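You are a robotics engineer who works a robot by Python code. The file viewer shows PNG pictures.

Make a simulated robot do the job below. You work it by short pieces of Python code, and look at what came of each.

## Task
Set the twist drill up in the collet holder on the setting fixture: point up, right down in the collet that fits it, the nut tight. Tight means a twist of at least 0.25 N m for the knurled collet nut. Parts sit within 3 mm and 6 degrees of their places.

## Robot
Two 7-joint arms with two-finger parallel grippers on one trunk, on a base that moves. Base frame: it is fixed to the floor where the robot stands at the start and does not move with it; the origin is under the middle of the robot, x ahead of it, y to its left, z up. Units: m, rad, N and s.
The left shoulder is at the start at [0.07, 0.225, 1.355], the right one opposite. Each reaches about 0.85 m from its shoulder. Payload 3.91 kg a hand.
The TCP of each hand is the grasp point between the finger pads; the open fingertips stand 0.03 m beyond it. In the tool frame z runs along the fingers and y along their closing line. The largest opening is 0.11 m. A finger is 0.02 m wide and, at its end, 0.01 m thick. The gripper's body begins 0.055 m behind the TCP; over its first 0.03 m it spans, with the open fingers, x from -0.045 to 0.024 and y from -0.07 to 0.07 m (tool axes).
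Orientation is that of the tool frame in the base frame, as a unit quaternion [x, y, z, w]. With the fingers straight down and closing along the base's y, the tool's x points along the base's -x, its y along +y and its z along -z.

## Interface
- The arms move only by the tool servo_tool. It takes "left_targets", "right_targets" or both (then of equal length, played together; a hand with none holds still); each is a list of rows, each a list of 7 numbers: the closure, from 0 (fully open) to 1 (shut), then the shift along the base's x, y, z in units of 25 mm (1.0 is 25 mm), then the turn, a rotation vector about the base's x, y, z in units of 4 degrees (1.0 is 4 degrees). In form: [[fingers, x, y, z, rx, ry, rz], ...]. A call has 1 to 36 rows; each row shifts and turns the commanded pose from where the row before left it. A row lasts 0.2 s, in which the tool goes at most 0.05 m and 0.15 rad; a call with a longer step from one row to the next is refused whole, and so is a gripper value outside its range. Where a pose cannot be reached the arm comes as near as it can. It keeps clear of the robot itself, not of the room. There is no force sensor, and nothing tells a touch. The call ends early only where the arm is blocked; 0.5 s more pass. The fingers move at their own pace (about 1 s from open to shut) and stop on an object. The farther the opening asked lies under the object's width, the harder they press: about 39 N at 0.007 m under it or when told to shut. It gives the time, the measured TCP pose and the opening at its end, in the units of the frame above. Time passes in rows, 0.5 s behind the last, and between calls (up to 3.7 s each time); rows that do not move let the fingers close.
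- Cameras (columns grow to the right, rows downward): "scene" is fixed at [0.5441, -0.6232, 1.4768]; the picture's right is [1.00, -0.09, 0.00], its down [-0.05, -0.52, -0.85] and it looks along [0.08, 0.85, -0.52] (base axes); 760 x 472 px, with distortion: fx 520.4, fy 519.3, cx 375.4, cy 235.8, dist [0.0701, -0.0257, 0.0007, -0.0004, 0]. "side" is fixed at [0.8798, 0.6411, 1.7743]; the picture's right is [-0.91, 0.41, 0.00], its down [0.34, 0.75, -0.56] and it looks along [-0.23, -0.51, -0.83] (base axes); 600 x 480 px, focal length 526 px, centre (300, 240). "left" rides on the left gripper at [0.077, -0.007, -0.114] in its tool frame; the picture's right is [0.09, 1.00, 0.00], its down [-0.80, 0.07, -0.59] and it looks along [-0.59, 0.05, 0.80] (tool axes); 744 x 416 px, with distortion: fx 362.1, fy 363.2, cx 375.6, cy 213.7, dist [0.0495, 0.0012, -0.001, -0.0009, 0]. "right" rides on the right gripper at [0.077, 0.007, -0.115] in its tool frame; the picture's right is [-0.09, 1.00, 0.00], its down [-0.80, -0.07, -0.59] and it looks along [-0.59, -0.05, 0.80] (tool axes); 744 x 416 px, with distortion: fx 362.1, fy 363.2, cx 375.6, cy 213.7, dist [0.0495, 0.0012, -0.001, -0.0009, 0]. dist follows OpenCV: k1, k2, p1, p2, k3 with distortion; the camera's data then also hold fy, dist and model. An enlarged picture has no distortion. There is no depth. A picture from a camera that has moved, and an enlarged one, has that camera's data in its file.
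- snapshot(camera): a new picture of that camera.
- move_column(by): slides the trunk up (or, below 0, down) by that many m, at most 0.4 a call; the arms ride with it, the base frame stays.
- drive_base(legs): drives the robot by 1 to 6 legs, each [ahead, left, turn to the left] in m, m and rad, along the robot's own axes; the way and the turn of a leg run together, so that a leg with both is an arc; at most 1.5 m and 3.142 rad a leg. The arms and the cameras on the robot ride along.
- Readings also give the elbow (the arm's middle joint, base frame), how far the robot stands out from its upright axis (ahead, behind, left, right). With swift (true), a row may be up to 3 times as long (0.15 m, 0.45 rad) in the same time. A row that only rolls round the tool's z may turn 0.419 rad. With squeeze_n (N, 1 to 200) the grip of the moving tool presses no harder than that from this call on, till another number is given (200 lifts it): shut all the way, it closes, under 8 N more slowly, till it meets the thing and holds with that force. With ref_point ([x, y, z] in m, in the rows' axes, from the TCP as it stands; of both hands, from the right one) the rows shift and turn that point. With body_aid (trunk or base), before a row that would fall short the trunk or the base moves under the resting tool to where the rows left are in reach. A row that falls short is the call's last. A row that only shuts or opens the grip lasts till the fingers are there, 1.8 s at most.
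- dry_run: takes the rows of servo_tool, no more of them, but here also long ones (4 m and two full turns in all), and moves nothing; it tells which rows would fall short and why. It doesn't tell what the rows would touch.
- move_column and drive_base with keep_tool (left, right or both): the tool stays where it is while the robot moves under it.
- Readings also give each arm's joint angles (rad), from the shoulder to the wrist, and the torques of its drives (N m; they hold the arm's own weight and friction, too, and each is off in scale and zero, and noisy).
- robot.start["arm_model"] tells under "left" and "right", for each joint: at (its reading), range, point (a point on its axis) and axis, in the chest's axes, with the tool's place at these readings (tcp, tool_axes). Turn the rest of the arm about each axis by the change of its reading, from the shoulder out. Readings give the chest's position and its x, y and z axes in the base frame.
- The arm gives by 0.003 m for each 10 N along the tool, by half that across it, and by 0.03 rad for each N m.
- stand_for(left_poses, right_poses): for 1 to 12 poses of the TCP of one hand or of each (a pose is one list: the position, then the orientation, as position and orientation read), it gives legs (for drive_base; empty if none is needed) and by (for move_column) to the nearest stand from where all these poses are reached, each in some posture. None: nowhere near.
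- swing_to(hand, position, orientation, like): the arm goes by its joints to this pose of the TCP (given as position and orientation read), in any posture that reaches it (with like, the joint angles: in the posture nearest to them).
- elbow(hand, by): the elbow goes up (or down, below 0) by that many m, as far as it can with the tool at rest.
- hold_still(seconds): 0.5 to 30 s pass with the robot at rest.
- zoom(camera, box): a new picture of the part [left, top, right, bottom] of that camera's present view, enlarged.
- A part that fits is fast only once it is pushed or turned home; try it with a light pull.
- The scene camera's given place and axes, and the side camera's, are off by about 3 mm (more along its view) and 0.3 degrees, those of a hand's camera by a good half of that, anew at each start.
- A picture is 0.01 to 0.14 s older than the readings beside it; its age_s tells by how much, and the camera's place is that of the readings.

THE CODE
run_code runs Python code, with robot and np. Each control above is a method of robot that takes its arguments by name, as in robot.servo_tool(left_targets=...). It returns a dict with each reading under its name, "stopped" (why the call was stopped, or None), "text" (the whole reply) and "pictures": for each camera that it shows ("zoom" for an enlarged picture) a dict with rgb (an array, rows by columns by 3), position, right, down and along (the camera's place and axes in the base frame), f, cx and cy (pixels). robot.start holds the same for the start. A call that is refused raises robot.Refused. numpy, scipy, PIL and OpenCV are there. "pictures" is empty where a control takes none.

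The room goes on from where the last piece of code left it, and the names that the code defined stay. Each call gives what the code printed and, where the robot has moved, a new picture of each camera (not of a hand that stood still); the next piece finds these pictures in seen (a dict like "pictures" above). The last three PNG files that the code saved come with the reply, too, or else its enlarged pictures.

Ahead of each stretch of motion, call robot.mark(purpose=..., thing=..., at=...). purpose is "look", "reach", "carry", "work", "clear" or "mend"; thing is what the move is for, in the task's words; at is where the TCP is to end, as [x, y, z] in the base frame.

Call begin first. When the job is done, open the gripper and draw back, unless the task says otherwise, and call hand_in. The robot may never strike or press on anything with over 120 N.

Request:
begin()

```text
The code runs in /workdir/runs/start0.
time_s: 0.0
left_position: [0.4887, 0.4064, 1.1193]
left_orientation: [0.0, 1.0, 0.0, 0.0]
left_opening: 0.1101
left_joint angles: [-0.712, 2.271, 0.38, 1.662, -1.061, 0.464, 2.166]
left_joint torques: [10.3, 5.34, 8.08, -2.91, -0.08, 0.19, -0.04]
left_elbow: [0.214, 0.4507, 1.4966]
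right_position: [0.3016, -0.0581, 1.1449]
right_orientation: [0.0, 1.0, -0.001, 0.0]
right_opening: 0.1099
right_joint angles: [1.963, 0.466, -1.696, 2.335, -1.363, 0.284, -2.834]
right_joint torques: [10.26, 0.71, 6.32, -2.2, 0.02, 0.02, 0.09]
right_elbow: [0.3315, -0.3421, 1.4595]
trunk travel left (down, up): [-0.85, 0.09]
robot x, y, heading: [0.0038, 0.003, -0.001]
stands out: [0.541, 0.265, 0.529, 0.405]
chest position: [0.0048, 0.0021, 1.3552]
chest axes: [[1.0, 0.0, -0.0038], [0.0, 1.0, -0.0013], [0.0038, 0.0013, 1.0]]
at 0 s; pictures: scene, right, left, side
```

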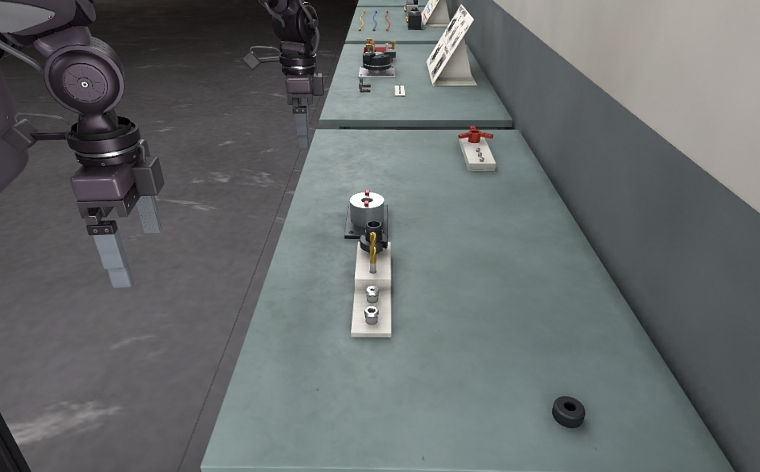

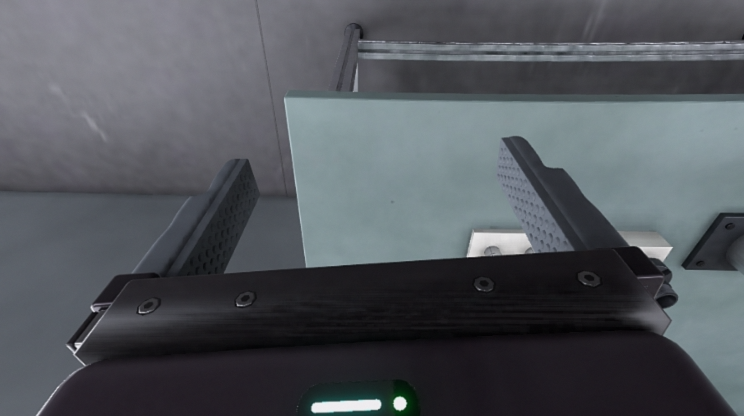

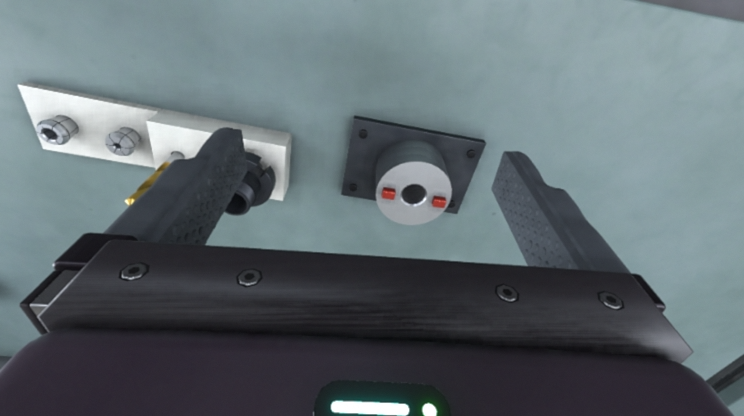

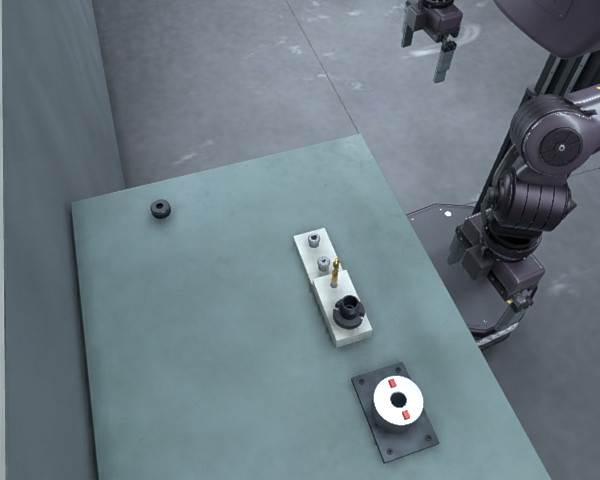

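```python
from PIL import Image
import json
print(robot.start.keys())
for k,v in robot.start['pictures'].items():
    print(k,{a:b for a,b in v.items() if a!='rgb'})
print(json.dumps(robot.start['arm_model']))
Z={}
def zm(cam,box,name):
    r=robot.zoom(camera=cam,box=box)
    p=r['pictures']['zoom']; Z[name]=p
    Image.fromarray(p['rgb']).save(name+'.png')
    print(name,p['rgb'].shape,{a:b for a,b in p.items() if a!='rgb'})
    return p
zm('scene',[290,180,460,350],'s1')
zm('side',[270,215,410,355],'d1')
zm('side',[330,345,460,475],'d2')
```

```text
dict_keys(['stopped', 'text', 'time_s', 'left_position', 'left_orientation', 'left_opening', 'left_joint angles', 'left_joint torques', 'left_elbow', 'right_position', 'right_orientation', 'right_opening', 'right_joint angles', 'right_joint torques', 'right_elbow', 'trunk travel left (down, up)', 'robot x, y, heading', 'stands out', 'chest position', 'chest axes', 'pictures', 'arm_model'])
scene {'position': array([ 0.5441, -0.6232,  1.4768]), 'right': array([ 0.996 , -0.0894,  0.    ]), 'down': array([-0.0469, -0.5225, -0.8514]), 'along': array([ 0.0761,  0.848 , -0.5246]), 'f': 520.4, 'cx': 375.4, 'cy': 235.8, 'fy': 519.3, 'dist': array([ 0.0701, -0.0257,  0.0007, -0.0004,  0.    ]), 'model': 'radial', 'age_s': 0.039}
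right {'position': array([ 0.2257, -0.0498,  1.2586]), 'right': array([ 8.870e-02,  9.961e-01, -2.000e-04]), 'down': array([ 0.8019, -0.0713,  0.5932]), 'along': array([ 0.5909, -0.0528, -0.805 ]), 'f': 362.1, 'cx': 375.6, 'cy': 213.7, 'fy': 363.2, 'dist': array([ 0.0495,  0.0012, -0.001 , -0.0009,  0.    ]), 'model': 'radial', 'age_s': 0.016}
left {'position': array([0.4122, 0.3989, 1.2334]), 'right': array([-8.750e-02,  9.962e-01, -4.000e-04]), 'down': array([0.8009, 0.0706, 0.5947]), 'along': array([ 0.5924,  0.0517, -0.804 ]), 'f': 362.1, 'cx': 375.6, 'cy': 213.7, 'fy': 363.2, 'dist': array([ 0.0495,  0.0012, -0.001 , -0.0009,  0.    ]), 'model': 'radial', 'age_s': 0.026}
side {'position': array([0.8798, 0.6411, 1.7743]), 'right': array([-0.9104,  0.4137,  0.    ]), 'down': array([ 0.3414,  0.7513, -0.5649]), 'along': array([-0.2337, -0.5143, -0.8252]), 'f': 525.7, 'cx': 300.0, 'cy': 240.0, 'age_s': 0.033}
{"left": {"at": [-0.71192, 2.27085, 0.38083, 1.6619, -1.06064, 0.46496, 2.1656], "range": [[-1.15192, 2.96706], [-0.40143, 2.56563], [-2.56563, 2.56563], [0.03491, 2.51327], [-1.46608, 1.46608], [-2.00713, 2.00713], [-3.00197, 3.00197]], "point": [[0.0649, 0.1532, 0.0006], [0.0649, 0.2232, 0.0007], [0.1026, 0.292, 0.0449], [0.2084, 0.4477, 0.1401], [0.4601, 0.3748, 0.0262], [0.4794, 0.4028, -0.0406], [0.4798, 0.4029, -0.0956]], "axis": [[0.0, -1.0, -0.0013], [0.7595, 0.0008, -0.6505], [-0.4191, -0.7641, -0.4904], [-0.1795, 0.5991, -0.7803], [-0.4983, -0.7392, -0.453], [-0.8278, 0.561, -0.0047], [-0.0068, -0.0017, 1.0]], "slides": [false, false, false, false, false, false, false], "tcp": [0.4807, 0.4031, -0.2306], "tool_axes": [[-1.0, 0.0007, -0.0068], [0.0007, 1.0, 0.0017], [0.0068, 0.0017, -1.0]]}, "right": {"at": [1.96315, 0.4653, -1.69646, 2.33525, -1.36363, 0.28501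, -2.83407], "range": [[-1.15192, 2.96706], [-0.40143, 2.56563], [-2.56563, 2.56563], [0.03491, 2.51327], [-1.46608, 1.46608], [-2.00713, 2.00713], [-3.00197, 3.00197]], "point": [[0.0649, -0.1568, 0.0002], [0.0649, -0.2268, 0.0002], [0.1391, -0.2672, 0.0311], [0.3214, -0.3438, 0.1046], [0.2714, -0.067, 0.0542], [0.292, -0.0605, -0.0176], [0.2924, -0.0604, -0.0726]], "axis": [[0.0, -1.0, -0.0013], [0.3859, 0.0012, -0.9226], [0.8244, -0.4492, 0.3442], [-0.331, 0.1108, 0.9371], [0.9128, 0.2895, 0.2881], [-0.3023, 0.9532, 0.0001], [0.0069, 0.0023, -1.0]], "slides": [false, false, false, false, false, false, false], "tcp": [0.2933, -0.06, -0.2076], "tool_axes": [[-1.0, 0.0003, -0.0069], [0.0003, 1.0, 0.0023], [0.0069, 0.0023, -1.0]]}}
s1 (473, 760, 3) {'position': array([ 0.5441, -0.6232,  1.4768]), 'right': array([ 0.996 , -0.0894,  0.    ]), 'down': array([-0.0469, -0.5225, -0.8514]), 'along': array([ 0.0761,  0.848 , -0.5246]), 'f': 1447.8, 'cx': 380.9, 'cy': 155.4, 'age_s': 0.039}
d1 (480, 600, 3) {'position': array([0.8798, 0.6411, 1.7743]), 'right': array([-0.9104,  0.4137,  0.    ]), 'down': array([ 0.3414,  0.7513, -0.5649]), 'along': array([-0.2337, -0.5143, -0.8252]), 'f': 1802.4, 'cx': 162.9, 'cy': 85.7, 'age_s': 0.033}
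d2 (480, 600, 3) {'position': array([0.8798, 0.6411, 1.7743]), 'right': array([-0.9104,  0.4137,  0.    ]), 'down': array([ 0.3414,  0.7513, -0.5649]), 'along': array([-0.2337, -0.5143, -0.8252]), 'f': 1941.0, 'cx': -50.8, 'cy': -387.7, 'age_s': 0.033}
at 0 s; pictures: s1.png, d1.png, d2.png
```

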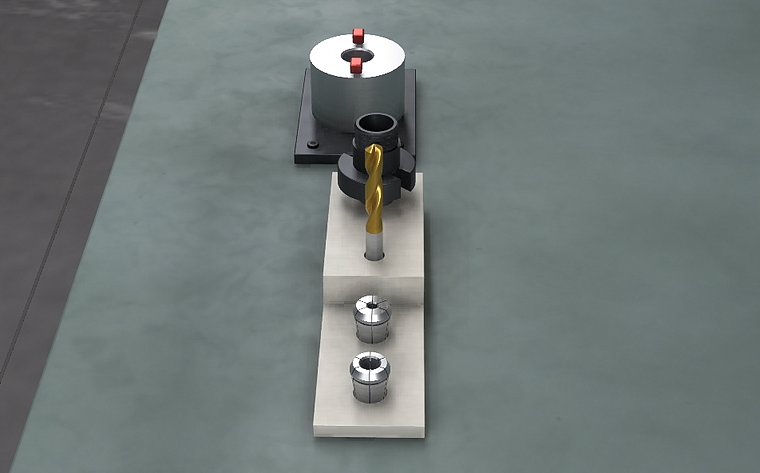

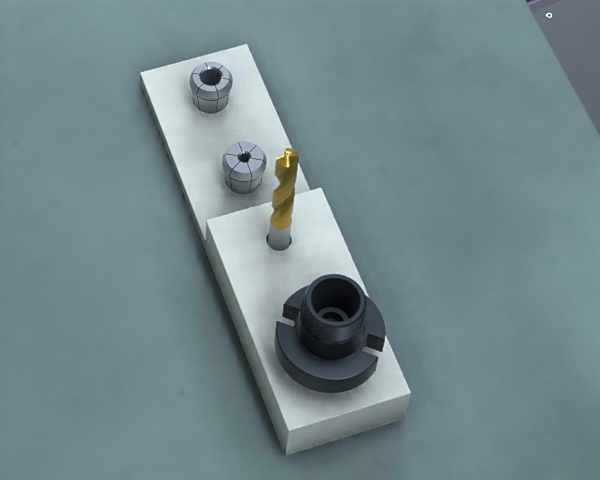

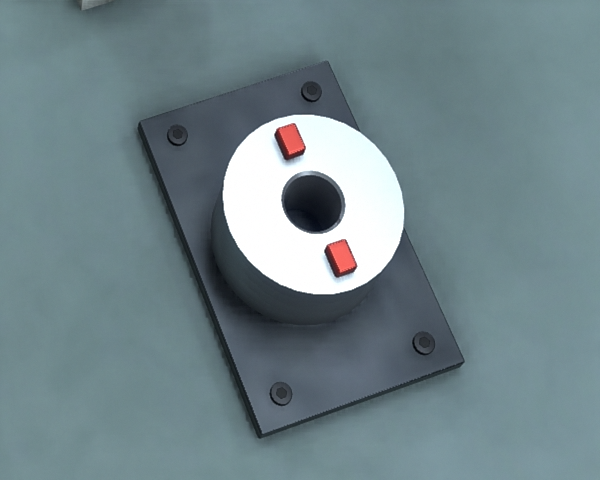

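```python
zm('scene',[335,205,415,285],'s2')
zm('scene',[335,265,415,345],'s3')
zm('scene',[530,375,610,450],'s4')
```

```text
s2 (473, 760, 3) {'position': array([ 0.5441, -0.6232,  1.4768]), 'right': array([ 0.996 , -0.0894,  0.    ]), 'down': array([-0.0469, -0.5225, -0.8514]), 'along': array([ 0.0761,  0.848 , -0.5246]), 'f': 3070.0, 'cx': 382.2, 'cy': 182.0, 'age_s': 0.039}
s3 (473, 760, 3) {'position': array([ 0.5441, -0.6232,  1.4768]), 'right': array([ 0.996 , -0.0894,  0.    ]), 'down': array([-0.0469, -0.5225, -0.8514]), 'along': array([ 0.0761,  0.848 , -0.5246]), 'f': 3079.1, 'cx': 382.2, 'cy': -172.9, 'age_s': 0.039}
s4 (473, 760, 3) {'position': array([ 0.5441, -0.6232,  1.4768]), 'right': array([ 0.996 , -0.0894,  0.    ]), 'down': array([-0.0469, -0.5225, -0.8514]), 'along': array([ 0.0761,  0.848 , -0.5246]), 'f': 3322.8, 'cx': -842.6, 'cy': -875.5, 'age_s': 0.039}
at 0 s; pictures: s2.png, s3.png, s4.png
```

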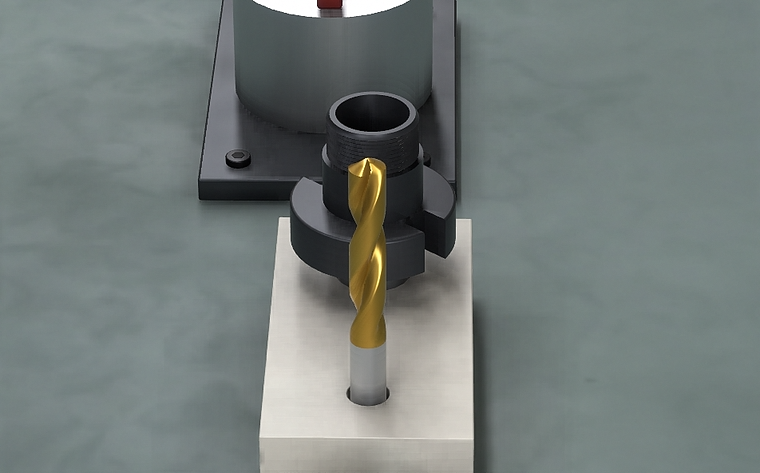

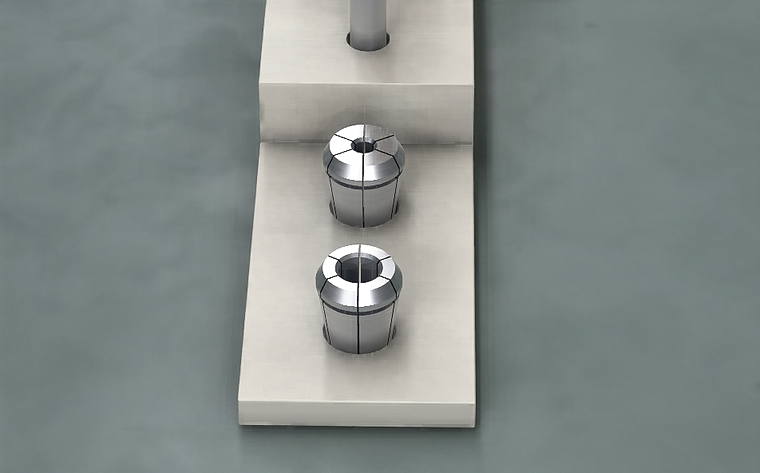

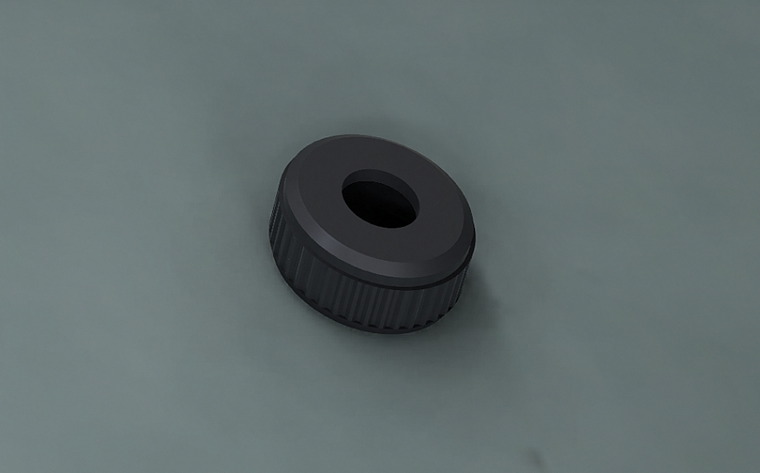

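```python
zm('side',[300,255,400,335],'d3')
zm('side',[270,220,370,300],'d4')
zm('side',[110,170,210,250],'d5')
```

```text
d3 (480, 600, 3) {'position': array([0.8798, 0.6411, 1.7743]), 'right': array([-0.9104,  0.4137,  0.    ]), 'down': array([ 0.3414,  0.7513, -0.5649]), 'along': array([-0.2337, -0.5143, -0.8252]), 'f': 3154.2, 'cx': 0.0, 'cy': -90.0, 'age_s': 0.033}
d4 (480, 600, 3) {'position': array([0.8798, 0.6411, 1.7743]), 'right': array([-0.9104,  0.4137,  0.    ]), 'down': array([ 0.3414,  0.7513, -0.5649]), 'along': array([-0.2337, -0.5143, -0.8252]), 'f': 3154.2, 'cx': 180.0, 'cy': 120.0, 'age_s': 0.033}
d5 (480, 600, 3) {'position': array([0.8798, 0.6411, 1.7743]), 'right': array([-0.9104,  0.4137,  0.    ]), 'down': array([ 0.3414,  0.7513, -0.5649]), 'along': array([-0.2337, -0.5143, -0.8252]), 'f': 3154.2, 'cx': 1140.0, 'cy': 420.0, 'age_s': 0.033}
at 0 s; pictures: d3.png, d4.png, d5.png
```

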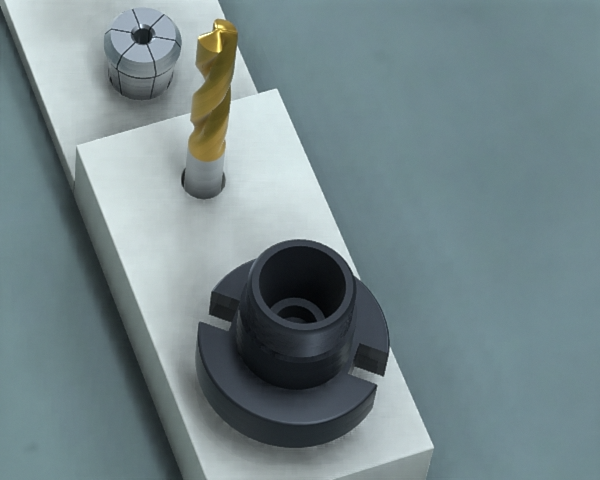

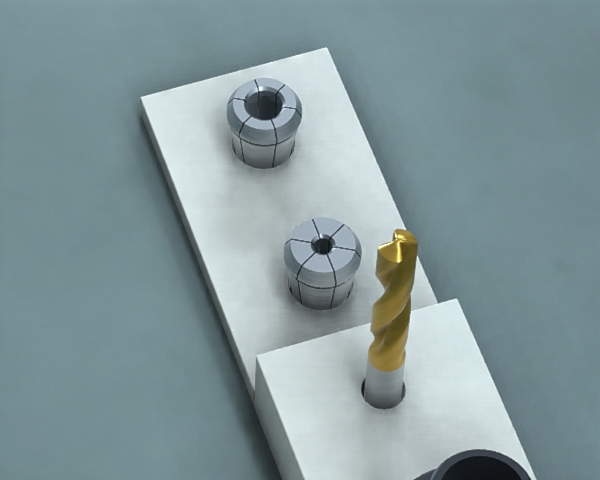

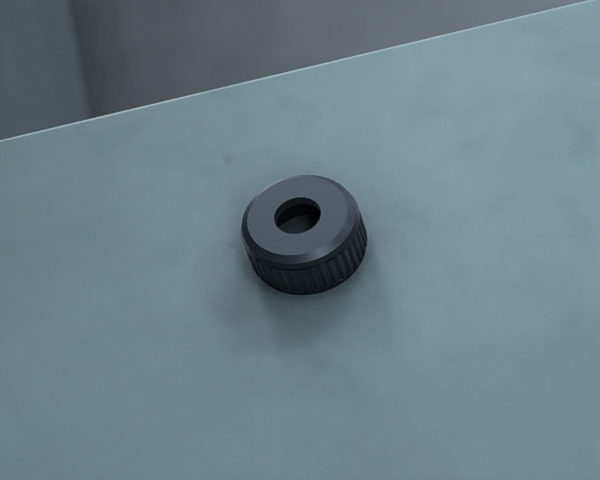

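```python
zm('left',[0,70,300,230],'l1')
zm('left',[320,100,510,240],'l2')
zm('scene',[330,175,410,255],'s5')
```

```text
l1 (417, 744, 3) {'position': array([0.4122, 0.3989, 1.2334]), 'right': array([-8.750e-02,  9.962e-01, -4.000e-04]), 'down': array([0.8009, 0.0706, 0.5947]), 'along': array([ 0.5924,  0.0517, -0.804 ]), 'f': 954.1, 'cx': 940.7, 'cy': 373.6, 'age_s': 0.026}
l2 (417, 744, 3) {'position': array([0.4122, 0.3989, 1.2334]), 'right': array([-8.750e-02,  9.962e-01, -4.000e-04]), 'down': array([0.8009, 0.0706, 0.5947]), 'along': array([ 0.5924,  0.0517, -0.804 ]), 'f': 1087.4, 'cx': 254.5, 'cy': 338.1, 'age_s': 0.026}
s5 (473, 760, 3) {'position': array([ 0.5441, -0.6232,  1.4768]), 'right': array([ 0.996 , -0.0894,  0.    ]), 'down': array([-0.0469, -0.5225, -0.8514]), 'along': array([ 0.0761,  0.848 , -0.5246]), 'f': 3070.0, 'cx': 411.7, 'cy': 359.0, 'age_s': 0.039}
at 0 s; pictures: l1.png, l2.png, s5.png
```

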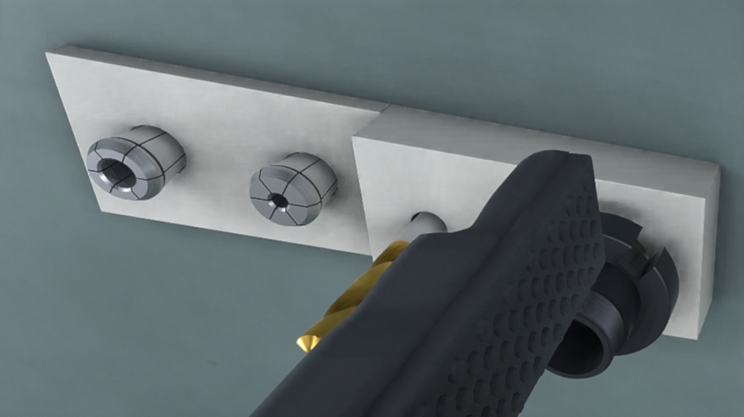

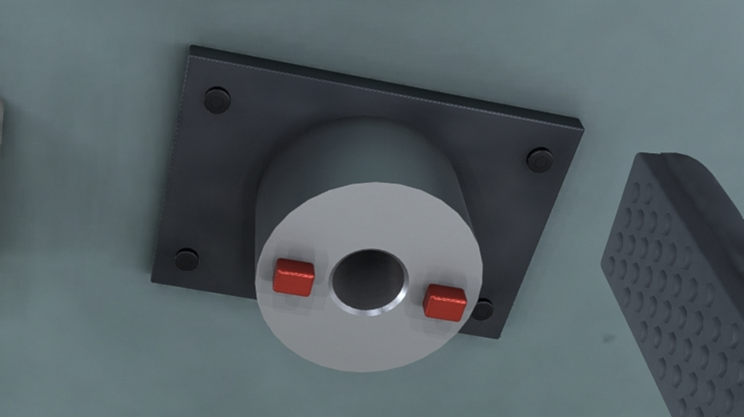

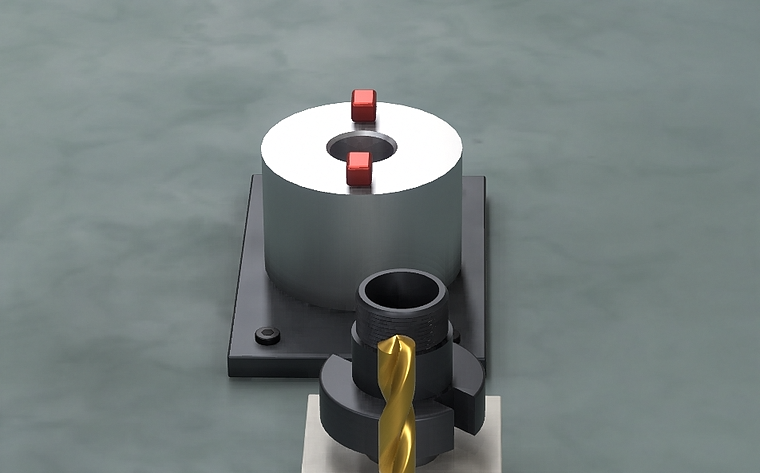

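```python
import cv2
from scipy.spatial.transform import Rotation as Rot
from scipy.optimize import least_squares
def camR(p): return np.array([p['right'],p['down'],p['along']],float)
def ray(p,u,v):
    if 'dist' in p:
        K=np.array([[p['f'],0,p['cx']],[0,p.get('fy',p['f']),p['cy']],[0,0,1]])
        x,y=cv2.undistortPoints(np.array([[[u,v]]],float),K,np.array(p['dist'],float))[0,0]
    else: x,y=(u-p['cx'])/p['f'],(v-p['cy'])/p['f']
    d=camR(p).T@np.array([x,y,1.]); return np.array(p['position'],float),d/np.linalg.norm(d)
def proj(p,X):
    X=np.atleast_2d(X); c=(X-np.array(p['position']))@camR(p).T
    if 'dist' in p:
        K=np.array([[p['f'],0,p['cx']],[0,p.get('fy',p['f']),p['cy']],[0,0,1]])
        return cv2.projectPoints(c,np.zeros(3),np.zeros(3),K,np.array(p['dist'],float))[0][:,0]
    return np.c_[p['f']*c[:,0]/c[:,2]+p['cx'],p['f']*c[:,1]/c[:,2]+p['cy']]
def tri(obs):
    A=np.zeros((3,3));b=np.zeros(3);rs=[]
    for n,u,v in obs:
        o,d=ray(Z[n],u,v);M=np.eye(3)-np.outer(d,d);A+=M;b+=M@o;rs.append((o,M))
    X=np.linalg.solve(A,b)
    return X,[round(1000*np.linalg.norm(M@(X-o)),1) for o,M in rs]
def atz(p,u,v,z):
    o,d=ray(p,u,v);return o+d*(z-o[2])/d[2]
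OBS={
'fix':[('s5',362,147),('d2',313.5,202.5),('l2',369.5,282)],
'key1':[('s5',359.5,156.5),('d2',289.5,138),('l2',293,280)],
'key2':[('s5',364,93.5),('d2',342,254),('l2',446,306)],
'holder':[('s2',372.5,113.5),('d3',302.5,281)],
'tip':[('s2',367,159),('d4',398,233),('l1',307,350)],
'csmall':[('s3',364,145),('d4',322.5,243),('l1',278,202)],
'cbig':[('s3',359,267),('d4',264,102),('l1',117,175)],
'nut':[('s4',380,198),('d5',297.5,215)],
'r1':[('s3',239,401),('d4',327,48),('l1',46,53)],
'r2':[('s3',475.5,403.5),('d4',141,97),('l1',101,211)],
'r3':[('s3',259.5,82.5),('d4',457,299),('l1',352,136)],
'r4':[('s3',473.5,84.5),('d4',256,355)],
'r5':[('s2',279.5,217.5),('d3',433,446),('l1',706,198)],
'r6':[('s2',471,219),('d1',288,429),('l1',696,339)],
'p1':[('s5',228.5,358),('d2',327,61),('l2',190,55)],
'p2':[('d2',138,122),('l2',151,281)],
'p3':[('s5',253,175),('d2',464,361),('l2',583,129)],
'p4':[('s5',485.5,176),('d2',260,432),('l2',499,338)],
'b1':[('s5',267,333),('d2',311.5,91),('l2',217,101)],
}
for k,o in OBS.items():
    X,e=tri(o);print(k,X.round(4),e)
```

```text
fix [0.6208 0.4591 0.909 ] [np.float64(1.4), np.float64(2.4), np.float64(1.8)]
key1 [0.6177 0.4313 0.9183] [np.float64(0.7), np.float64(1.7), np.float64(1.2)]
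key2 [0.6234 0.4859 0.9184] [np.float64(1.1), np.float64(2.0), np.float64(1.1)]
holder [0.6204 0.2818 0.9453] [np.float64(1.7), np.float64(1.7)]
tip [0.612  0.2056 0.9736] [np.float64(1.7), np.float64(1.9), np.float64(0.7)]
csmall [0.6066 0.149  0.883 ] [np.float64(1.5), np.float64(2.4), np.float64(1.6)]
cbig [0.6    0.0895 0.8832] [np.float64(1.5), np.float64(2.4), np.float64(1.4)]
nut [ 0.8668 -0.1325  0.8698] [np.float64(1.7), np.float64(1.7)]
r1 [0.562  0.0619 0.8584] [np.float64(1.8), np.float64(2.9), np.float64(1.8)]
r2 [0.6311 0.054  0.8587] [np.float64(1.7), np.float64(2.7), np.float64(1.7)]
r3 [0.5756 0.1863 0.8821] [np.float64(1.6), np.float64(2.7), np.float64(1.8)]
r4 [0.6443 0.1791 0.8811] [np.float64(1.6), np.float64(1.6)]
r5 [0.5904 0.3202 0.8814] [np.float64(1.4), np.float64(2.4), np.float64(1.5)]
r6 [0.6597 0.312  0.882 ] [np.float64(1.3), np.float64(2.2), np.float64(1.7)]
p1 [0.5633 0.3897 0.8561] [np.float64(1.4), np.float64(2.8), np.float64(2.1)]
p2 [0.6616 0.3795 0.8597] [np.float64(1.6), np.float64(1.6)]
p3 [0.5797 0.5388 0.8557] [np.float64(1.3), np.float64(2.6), np.float64(1.9)]
p4 [0.6786 0.5277 0.8566] [np.float64(1.5), np.float64(1.8), np.float64(1.6)]
b1 [0.5789 0.4007 0.8596] [np.float64(1.2), np.float64(2.6), np.float64(1.9)]
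at 0 s; pictures: none, as the robot has not moved
```

```python
zm('scene',[70,180,190,300],'sR')
zm('scene',[260,75,340,155],'sL')
zm('side',[380,0,490,90],'dR')
```

```text
sR (473, 760, 3) {'position': array([ 0.5441, -0.6232,  1.4768]), 'right': array([ 0.996 , -0.0894,  0.    ]), 'down': array([-0.0469, -0.5225, -0.8514]), 'along': array([ 0.0761,  0.848 , -0.5246]), 'f': 2064.4, 'cx': 1337.2, 'cy': 220.0, 'age_s': 0.039}
sL (473, 760, 3) {'position': array([ 0.5441, -0.6232,  1.4768]), 'right': array([ 0.996 , -0.0894,  0.    ]), 'down': array([-0.0469, -0.5225, -0.8514]), 'along': array([ 0.0761,  0.848 , -0.5246]), 'f': 3091.4, 'cx': 825.2, 'cy': 951.3, 'age_s': 0.039}
dR (480, 600, 3) {'position': array([0.8798, 0.6411, 1.7743]), 'right': array([-0.9104,  0.4137,  0.    ]), 'down': array([ 0.3414,  0.7513, -0.5649]), 'along': array([-0.2337, -0.5143, -0.8252]), 'f': 2803.7, 'cx': -420.0, 'cy': 1280.0, 'age_s': 0.033}
at 0 s; pictures: sR.png, sL.png, dR.png
```

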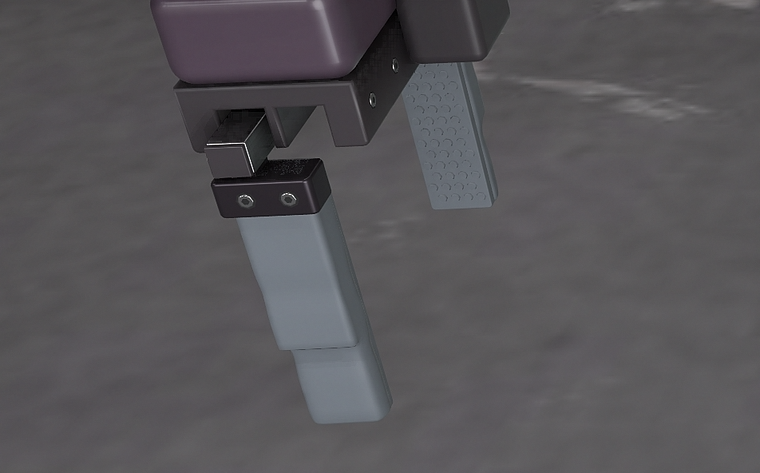

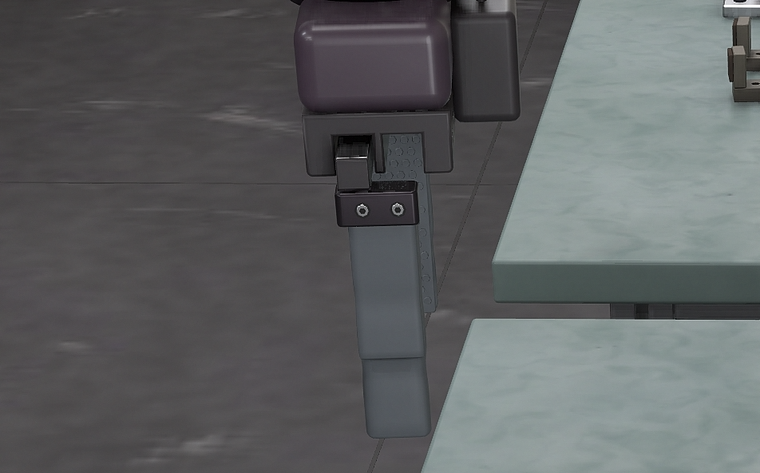

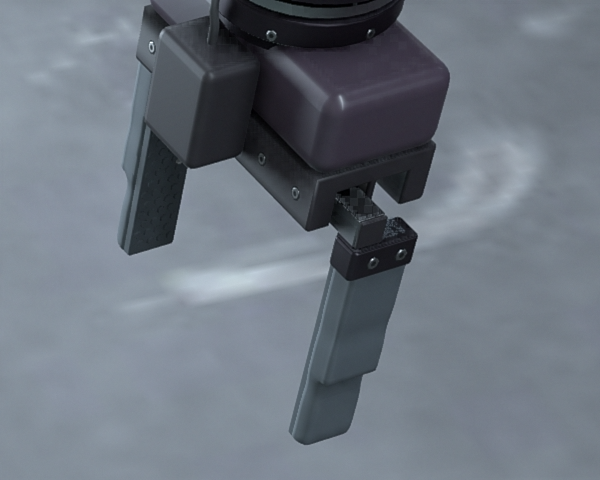

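```python
zm('side',[430,210,550,330],'dL')
zm('right',[440,170,744,340],'r1')
for k in ['scene','side','left','right']: Z[k+'0']=robot.start['pictures'][k]
```

```text
dL (480, 600, 3) {'position': array([0.8798, 0.6411, 1.7743]), 'right': array([-0.9104,  0.4137,  0.    ]), 'down': array([ 0.3414,  0.7513, -0.5649]), 'along': array([-0.2337, -0.5143, -0.8252]), 'f': 2102.8, 'cx': -460.0, 'cy': 120.0, 'age_s': 0.033}
r1 (417, 744, 3) {'position': array([ 0.2257, -0.0498,  1.2586]), 'right': array([ 8.870e-02,  9.961e-01, -2.000e-04]), 'down': array([ 0.8019, -0.0713,  0.5932]), 'along': array([ 0.5909, -0.0528, -0.805 ]), 'f': 895.4, 'cx': -142.9, 'cy': 107.4, 'age_s': 0.016}
at 0 s; pictures: dL.png, r1.png
```

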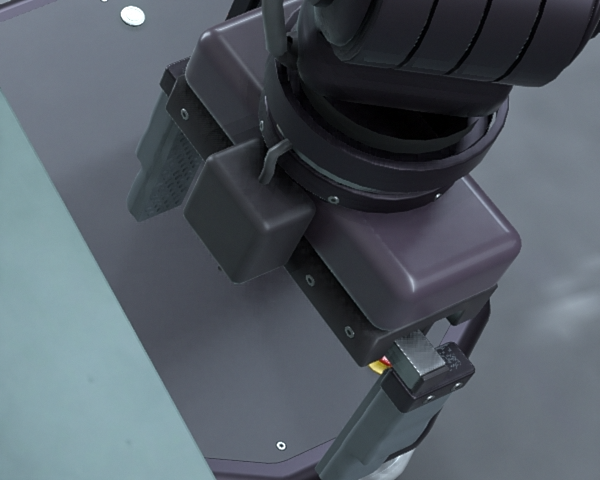

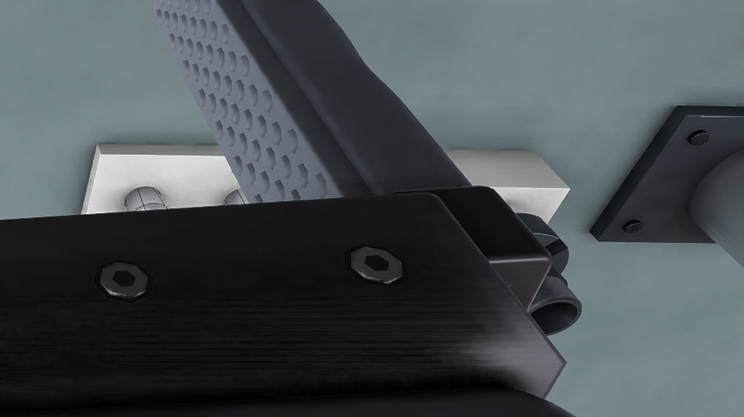

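```python
from PIL import ImageDraw
S0=robot.start
def pose(r,h): return np.array(r[h+'_position']),Rot.from_quat(r[h+'_orientation'])
def fingers(r,h):
    p,R=pose(r,h);w=r[h+'_opening']/2
    return {(sy,sx):p+R.apply([sx*0.01,sy*w,0.03]) for sy in(-1,1) for sx in(-1,1)}
for n,h in [('sR','right'),('dR','right'),('sL','left'),('dL','left')]:
    print(n,{k:proj(Z[n],X)[0].round(1).tolist() for k,X in fingers(S0,h).items()})
zm('left',[180,105,290,195],'lf1');zm('left',[460,125,570,215],'lf2')
zm('right',[190,135,300,225],'rf1');zm('right',[460,115,570,205],'rf2')
for n,h in [('lf1','left'),('lf2','left'),('rf1','right'),('rf2','right')]:
    print(n,{k:proj(Z[n],X)[0].round(1).tolist() for k,X in fingers(S0,h).items()})
def save2(names,out):
    ims=[Z[n]['rgb'] for n in names]
    Image.fromarray(np.vstack(ims)).save(out)
save2(['lf1','lf2'],'a.png');save2(['rf1','rf2'],'b.png')
```

```text
sR {(-1, -1): [390.9, 398.9], (-1, 1): [320.3, 402.6], (1, -1): [488.3, 205.7], (1, 1): [427.4, 208.5]}
dR {(-1, -1): [120.5, 257.8], (-1, 1): [165.9, 244.4], (1, -1): [277.1, 430.6], (1, 1): [324.3, 415.6]}
sL {(-1, -1): [426.5, 417.6], (-1, 1): [365.9, 419.7], (1, -1): [432.6, 303.3], (1, 1): [377.0, 305.0]}
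dL {(-1, -1): [134.4, 222.5], (-1, 1): [178.4, 204.1], (1, -1): [307.7, 463.2], (1, 1): [353.9, 442.0]}
lf1 (417, 744, 3) {'position': array([0.4122, 0.3989, 1.2334]), 'right': array([-8.750e-02,  9.962e-01, -4.000e-04]), 'down': array([0.8009, 0.0706, 0.5947]), 'along': array([ 0.5924,  0.0517, -0.804 ]), 'f': 1692.4, 'cx': 1020.0, 'cy': 502.1, 'age_s': 0.026}
lf2 (417, 744, 3) {'position': array([0.4122, 0.3989, 1.2334]), 'right': array([-8.750e-02,  9.962e-01, -4.000e-04]), 'down': array([0.8009, 0.0706, 0.5947]), 'along': array([ 0.5924,  0.0517, -0.804 ]), 'f': 1690.8, 'cx': -272.2, 'cy': 410.4, 'age_s': 0.026}
rf1 (417, 744, 3) {'position': array([ 0.2257, -0.0498,  1.2586]), 'right': array([ 8.870e-02,  9.961e-01, -2.000e-04]), 'down': array([ 0.8019, -0.0713,  0.5932]), 'along': array([ 0.5909, -0.0528, -0.805 ]), 'f': 1690.8, 'cx': 974.7, 'cy': 364.2, 'age_s': 0.016}
rf2 (417, 744, 3) {'position': array([ 0.2257, -0.0498,  1.2586]), 'right': array([ 8.870e-02,  9.961e-01, -2.000e-04]), 'down': array([ 0.8019, -0.0713,  0.5932]), 'along': array([ 0.5909, -0.0528, -0.805 ]), 'f': 1690.8, 'cx': -272.2, 'cy': 456.2, 'age_s': 0.016}
lf1 {(-1, -1): [455.9, 298.8], (-1, 1): [431.5, 105.6], (1, -1): [1564.5, 382.8], (1, 1): [1623.9, 202.9]}
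lf2 {(-1, -1): [-835.8, 207.3], (-1, 1): [-860.1, 14.3], (1, -1): [271.8, 291.3], (1, 1): [331.1, 111.5]}
rf1 {(-1, -1): [422.5, 246.8], (-1, 1): [362.2, 66.3], (1, -1): [1531.8, 160.7], (1, 1): [1555.3, -33.2]}
rf2 {(-1, -1): [-824.4, 338.8], (-1, 1): [-884.7, 158.3], (1, -1): [284.9, 252.7], (1, 1): [308.4, 58.8]}
at 0 s; pictures: rf2.png, a.png, b.png
```

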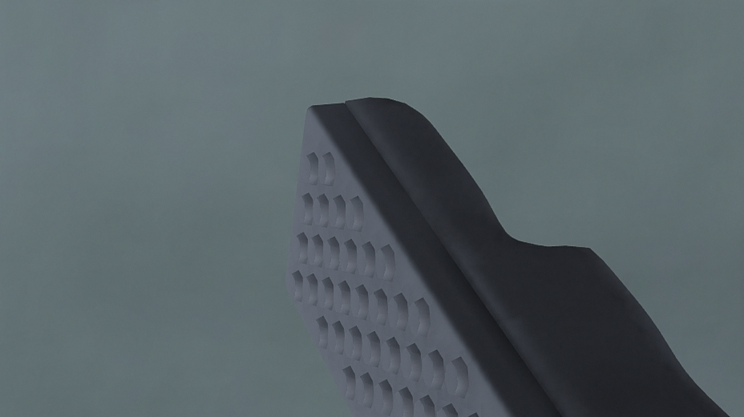

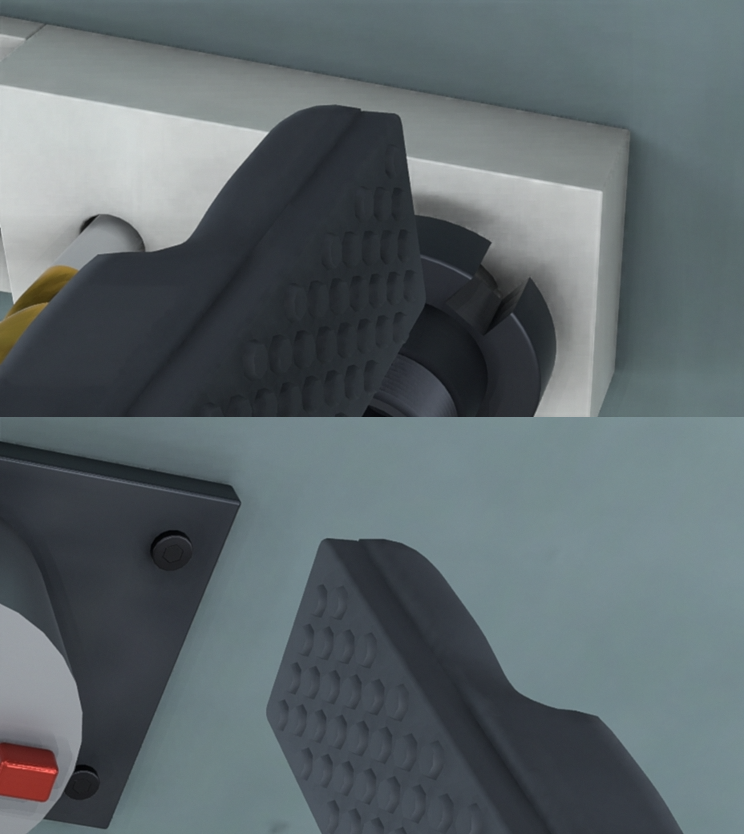

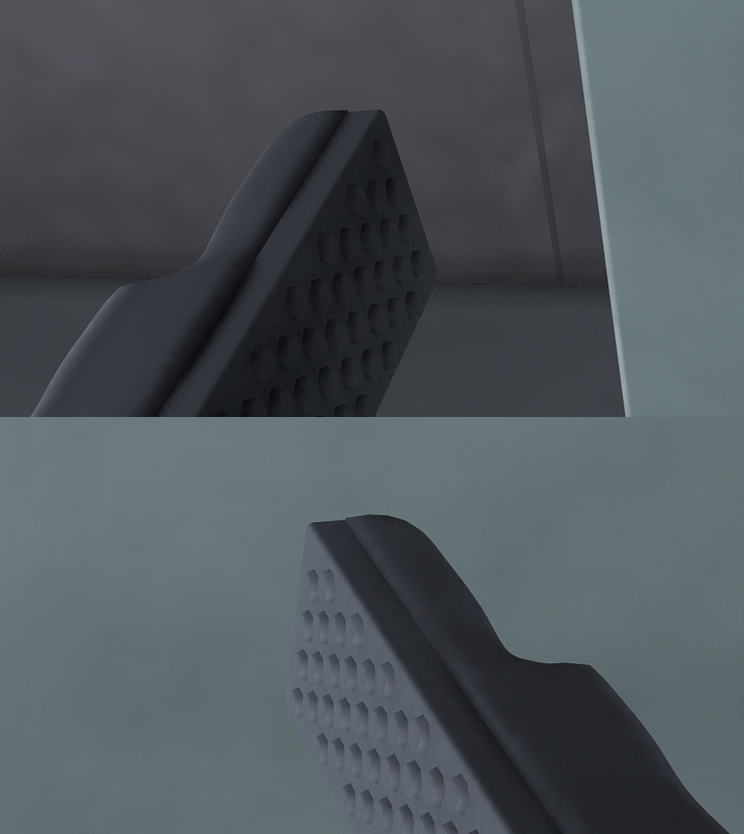

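```python
def zat(cam,X,name,half=None,ref=None):
    p=ref if ref is not None else (robot.snapshot(camera=cam)['pictures'][cam])
    u,v=proj(p,X)[0];H,W=p['rgb'].shape[:2]
    hh=(half if half else H/12); hw=hh*W/H
    l,t=np.clip(u-hw,0,W-2*hw),np.clip(v-hh,0,H-2*hh)
    r=robot.zoom(camera=cam,box=[float(l),float(t),float(l+2*hw),float(t+2*hh)])
    Z[name]=r['pictures']['zoom'];Image.fromarray(Z[name]['rgb']).save(name+'.png');return Z[name]
def crop(n,c,half=60,s=4,grid=True):
    im=Image.fromarray(Z[n]['rgb']);x0,y0=int(c[0]-half),int(c[1]-half)
    im=im.crop((x0,y0,x0+2*half,y0+2*half)).resize((2*half*s,2*half*s),Image.BICUBIC)
    d=ImageDraw.Draw(im)
    for x in range((x0//10+1)*10,x0+2*half,10):
        d.line([((x-x0+.5)*s,0),((x-x0+.5)*s,8)],fill='yellow')
        if x%20==0:d.text(((x-x0)*s-8,9),str(x),fill='yellow')
    for y in range((y0//10+1)*10,y0+2*half,10):
        d.line([(0,(y-y0+.5)*s),(8,(y-y0+.5)*s)],fill='yellow')
        if y%20==0:d.text((10,(y-y0)*s-4),str(y),fill='yellow')
    d.text((2*half*s-60,2*half*s-14),n,fill='red')
    return im
def tile(ims,out,cols=2):
    w,h=ims[0].size;rows=(len(ims)+cols-1)//cols
    T=Image.new('RGB',(w*cols,h*rows))
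    for i,im in enumerate(ims):T.paste(im,((i%cols)*w,(i//cols)*h))
    T.save(out)
FR,FL=fingers(S0,'right'),fingers(S0,'left')
ims=[]
for n,cam,F,sy in [('fa','scene',FR,1),('fb','side',FR,-1),('fc','scene',FL,1),('fd','side',FL,-1)]:
    c=(F[(sy,1)]+F[(sy,-1)])/2
    zat(cam,c,n)
    print(n,{sx:proj(Z[n],F[(sy,sx)])[0].round(1).tolist() for sx in(-1,1)})
    ims.append(crop(n,proj(Z[n],c)[0],60,4))
tile(ims,'a.png')
```

```text
fa {-1: [423.1, 234.3], 1: [330.4, 238.5]}
fb {-1: [274.5, 247.4], 1: [325.6, 232.3]}
fc {-1: [407.4, 234.8], 1: [351.0, 236.6]}
fd {-1: [267.0, 254.0], 1: [332.9, 226.4]}
at 0 s; pictures: fc.png, fd.png, a.png
```

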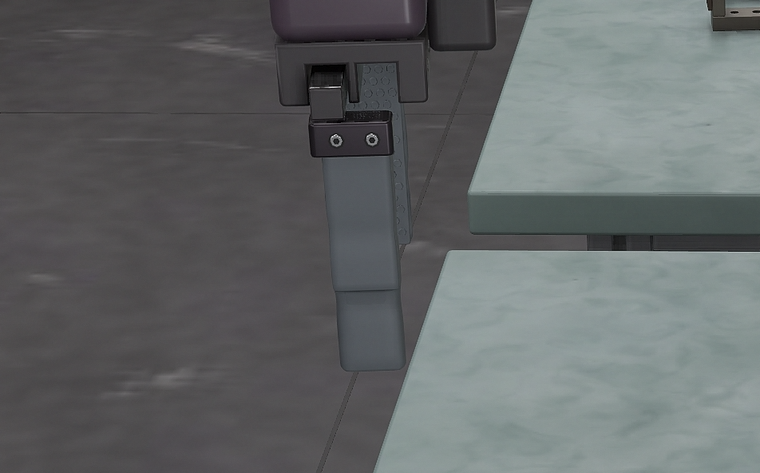

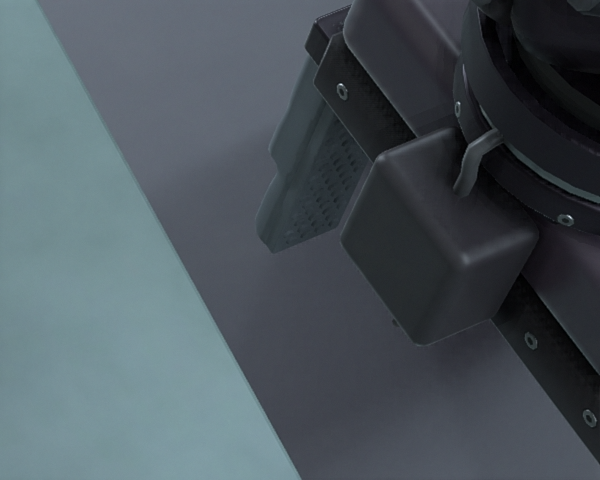

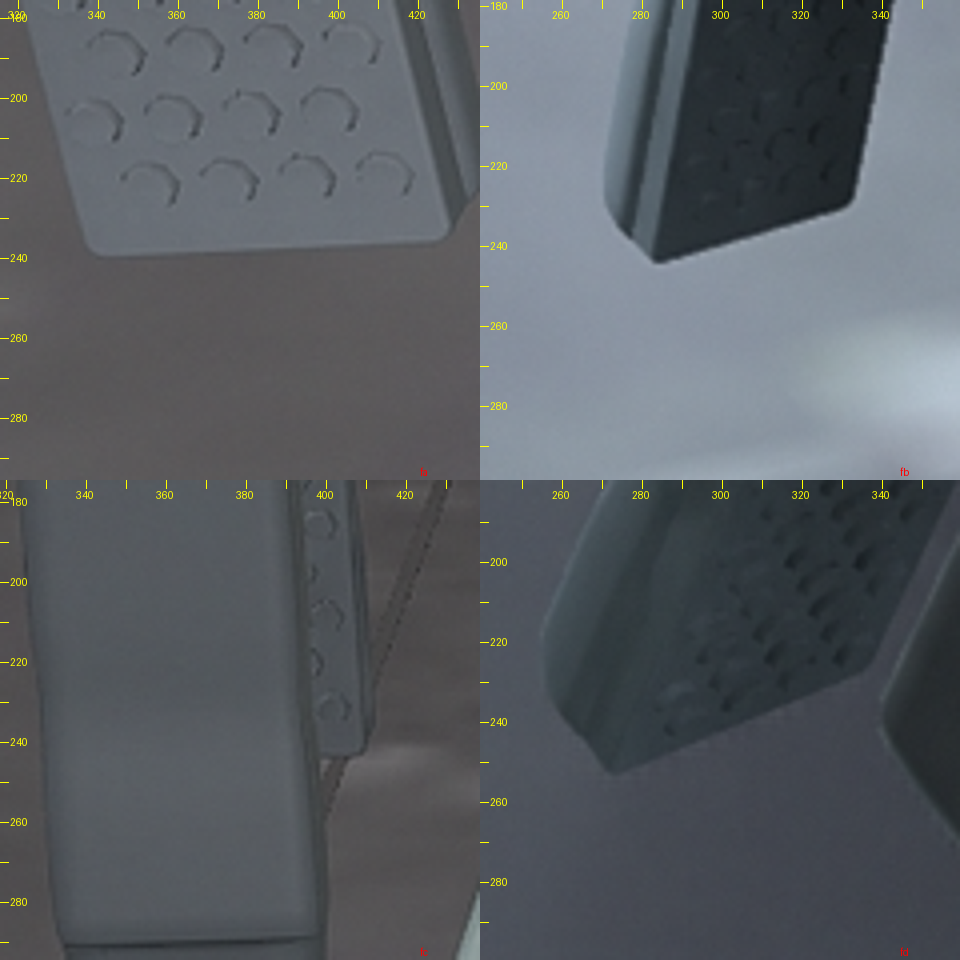

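```python
CAMOF={}
for n in ['s1','s2','s3','s4','s5','sR','sL','fa','fc','scene0']:CAMOF[n]='scene'
for n in ['d1','d2','d3','d4','d5','dR','dL','fb','fd','side0']:CAMOF[n]='side'
for n in ['l1','l2','lf1','lf2','left0']:CAMOF[n]='left'
for n in ['r1','rf1','rf2','right0']:CAMOF[n]='right'
OBS['r5']+=[('r1',570,188),('lf1',601,190)];OBS['p1']+=[('r1',686,115)];OBS['b1']+=[('r1',698,138)];OBS['r1']+=[('r1',99,153)]
OBS['p2']+=[('r1',598,240)]
KN=[('fa',FR[(1,-1)],429.5,235.5),('fa',FR[(1,1)],337.5,239.5),('fb',FR[(-1,-1)],283,245),('fb',FR[(-1,1)],333,230),
('fc',FL[(1,-1)],410,243.5),('fd',FL[(-1,-1)],272,253.5),('fd',FL[(-1,1)],337,226.5),
('lf1',FL[(-1,1)],400,112),('lf1',FL[(-1,-1)],426,300),('lf2',FL[(1,1)],325,120),('lf2',FL[(1,-1)],265,298),
('rf1',FR[(-1,1)],383,108),('rf1',FR[(-1,-1)],439,282),('rf2',FR[(1,1)],309,103),('rf2',FR[(1,-1)],287,292)]
CAMS=['scene','side','left','right']
COR={c:np.zeros(6) for c in CAMS}
def corr(p,c):
    R=camR(p);q=dict(p);q['position']=np.array(p['position'])+R.T@c[:3]
    R2=Rot.from_rotvec(c[3:]).as_matrix().T@R
    q['right'],q['down'],q['along']=R2;return q
def C(n): return corr(Z[n],COR[CAMOF[n]])
LEVEL=[['r1','r2'],['r3','r4','r5','r6'],['p1','p2','p3','p4'],['key1','key2'],['csmall','cbig']]
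def BA():
    keys=list(OBS);X0=np.array([tri(OBS[k])[0] for k in keys])
    def res(x,show=False):
        c={k:x[6*i:6*i+6] for i,k in enumerate(CAMS)};P=dict(zip(keys,x[24:].reshape(-1,3)));r=[]
        for k in CAMS:
            s=[.003,.003,.005]+[np.radians(.3)]*3 if k in('scene','side') else [.002]*3+[np.radians(.2)]*3
            r+=list(c[k]/s)
        for k in keys:
            for n,u,v in OBS[k]:
                e=(proj(corr(Z[n],c[CAMOF[n]]),P[k])[0]-[u,v]);r+=list(e/1.2)
                if show and np.abs(e).max()>1.5:print(k,n,e.round(1))
        for n,X,u,v in KN:
            p=corr(Z[n],c[CAMOF[n]]);e=proj(p,X)[0]-[u,v];mm=e/p['f']*np.linalg.norm(X-p['position']);r+=list(mm/0.0006)
            if show:print('kn',n,(mm*1000).round(2))
        for L in LEVEL:
            zs=np.array([P[k][2] for k in L]);r+=list((zs-zs.mean())/0.0002)
        return np.array(r)
    s=least_squares(res,np.r_[np.zeros(24),X0.ravel()],loss='soft_l1',x_scale=0.001)
    res(s.x,True)
    for i,k in enumerate(CAMS):COR[k]=s.x[6*i:6*i+6];print(k,(COR[k][:3]*1000).round(1),np.degrees(COR[k][3:]).round(2))
    P=dict(zip(keys,s.x[24:].reshape(-1,3)))
    for k in keys:print(k,P[k].round(4))
    return P
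P=BA()
```

```text
key1 s5 [-0.1  1.8]
key1 l2 [0.5 3.1]
key2 s5 [-0.8  1.6]
key2 l2 [0.2 1.8]
tip l1 [-0.9  3.6]
kn fa [0.15 0.1 ]
kn fa [0.04 0.17]
kn fb [-0.17 -0.01]
kn fb [ 0.27 -0.06]
kn fc [ 0.25 -1.43]
kn fd [ 0.26 -0.07]
kn fd [ 0.58 -0.2 ]
kn lf1 [ 0.77 -0.12]
kn lf1 [0.83 0.54]
kn lf2 [-0.89 -0.37]
kn lf2 [-0.74 -0.06]
kn rf1 [-0.15 -0.14]
kn rf1 [ 0.02 -0.01]
kn rf2 [-0.    0.03]
kn rf2 [-0.19 -0.13]
scene [-0.7  2.  -1. ] [ 0.16 -0.03  0.08]
side [1.8 0.6 0.9] [ 0.01 -0.2  -0.06]
left [1.9 0.1 1.2] [ 0.29 -0.04  0.04]
right [-1.8 -3.4 -2.6] [-0.    0.29 -0.  ]
fix [0.6202 0.4597 0.9092]
key1 [0.6171 0.4319 0.9186]
key2 [0.6228 0.4864 0.9186]
holder [0.6205 0.2819 0.9459]
tip [0.6121 0.2065 0.9731]
csmall [0.6064 0.1496 0.882 ]
cbig [0.5998 0.09   0.882 ]
nut [ 0.8675 -0.1323  0.869 ]
r1 [0.5617 0.0622 0.8572]
r2 [0.631  0.0544 0.8573]
r3 [0.5753 0.1869 0.8814]
r4 [0.6446 0.1792 0.8814]
r5 [0.5899 0.3208 0.8814]
r6 [0.6593 0.3129 0.8814]
p1 [0.5629 0.3902 0.8565]
p2 [0.6616 0.3797 0.8566]
p3 [0.579  0.539  0.8566]
p4 [0.6778 0.5281 0.8566]
b1 [0.5784 0.4013 0.8597]
at 0 s; pictures: none, as the robot has not moved
```

```python
def tric(obs):
    A=np.zeros((3,3));b=np.zeros(3);rs=[]
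    for n,u,v in obs:
        o,d=ray(C(n),u,v);M=np.eye(3)-np.outer(d,d);A+=M;b+=M@o;rs.append((o,M))
    X=np.linalg.solve(A,b)
    return X,[float(round(1000*np.linalg.norm(M@(X-o)),1)) for o,M in rs]
a1=tric([('s2',425,233),('d3',211,292)]);a2=tric([('s2',447,221),('d3',199,321)]);print(a1,a2)
zf=(a1[0][2]+a2[0][2])/2
b1=atz(C('d3'),389,354,zf);b2=atz(C('d3'),377,385,zf);print(b1,b2,atz(C('d3'),359,343,zf),atz(C('d3'),349,375,zf))
A=(a1[0]+a2[0])/2;B=(b1+b2)/2;print('centre',(A+B)/2,'dir',np.degrees(np.arctan2(*(B-A)[[1,0]])),np.linalg.norm(B-A),np.linalg.norm(b1-b2))
print('keys',np.degrees(np.arctan2(*(P['key2']-P['key1'])[[1,0]])),'plate',np.degrees(np.arctan2(*(P['p3']-P['p1'])[[1,0]])),np.degrees(np.arctan2(*(P['p4']-P['p2'])[[1,0]])))
def circ(c,r,z=None,ax=None,n=72):
    t=np.linspace(0,2*np.pi,n+1);c=np.array(c,float).copy()
    if z is not None:c[2]=z
    pts=np.c_[r*np.cos(t),r*np.sin(t),0*t]
    if ax is not None:pts=ax.apply(pts)
    return c+pts
def over(n,curves,c=None,half=120,s=3,cols=['red','lime','cyan','yellow','magenta','orange','white']):
    p=C(n);im=Image.fromarray(Z[n]['rgb'])
    if c is None:c=np.mean([proj(p,k).mean(0) for k in curves],0)
    x0,y0=int(c[0]-half),int(c[1]-half)
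    im=im.crop((x0,y0,x0+2*half,y0+2*half)).resize((2*half*s,2*half*s),Image.BICUBIC);d=ImageDraw.Draw(im)
    for i,k in enumerate(curves):
        for u,v in proj(p,k):
            x,y=(u-x0+.5)*s,(v-y0+.5)*s;d.ellipse([x-1,y-1,x+1,y+1],fill=cols[i%len(cols)])
    d.text((5,5),n,fill='red');return im
h=P['holder']
cv=[circ(h,.015),circ(h,.028,zf),circ(h,.028,zf-.016),circ(h,.017,zf),circ(h,.013)]
f=P['fix'];cf=[circ(f,.0145),circ(f,.04),circ(f,.0125,f[2]-.002)]
tile([over('s2',cv,half=125,s=2),over('d3',cv,half=125,s=2),over('s5',cf,half=125,s=2),over('d2',cf,half=125,s=2)],'a.png')
```

```text
(array([0.63671533, 0.25854961, 0.9111233 ]), [0.1, 0.1]) (array([0.64475497, 0.26580867, 0.91104908]), [0.3, 0.3])
[0.59712127 0.29946352 0.91108619] [0.60528457 0.30706235 0.91108619] [0.60364555 0.29247195 0.91108619] [0.6113939  0.30067144 0.91108619]
centre [0.62096903 0.28272104 0.91108619] dir 133.8974074332142 0.057014699413576155 0.011152652575758279
keys 84.09790486567064 plate 83.83239177514042 83.7654785016345
at 0 s; pictures: a.png
```

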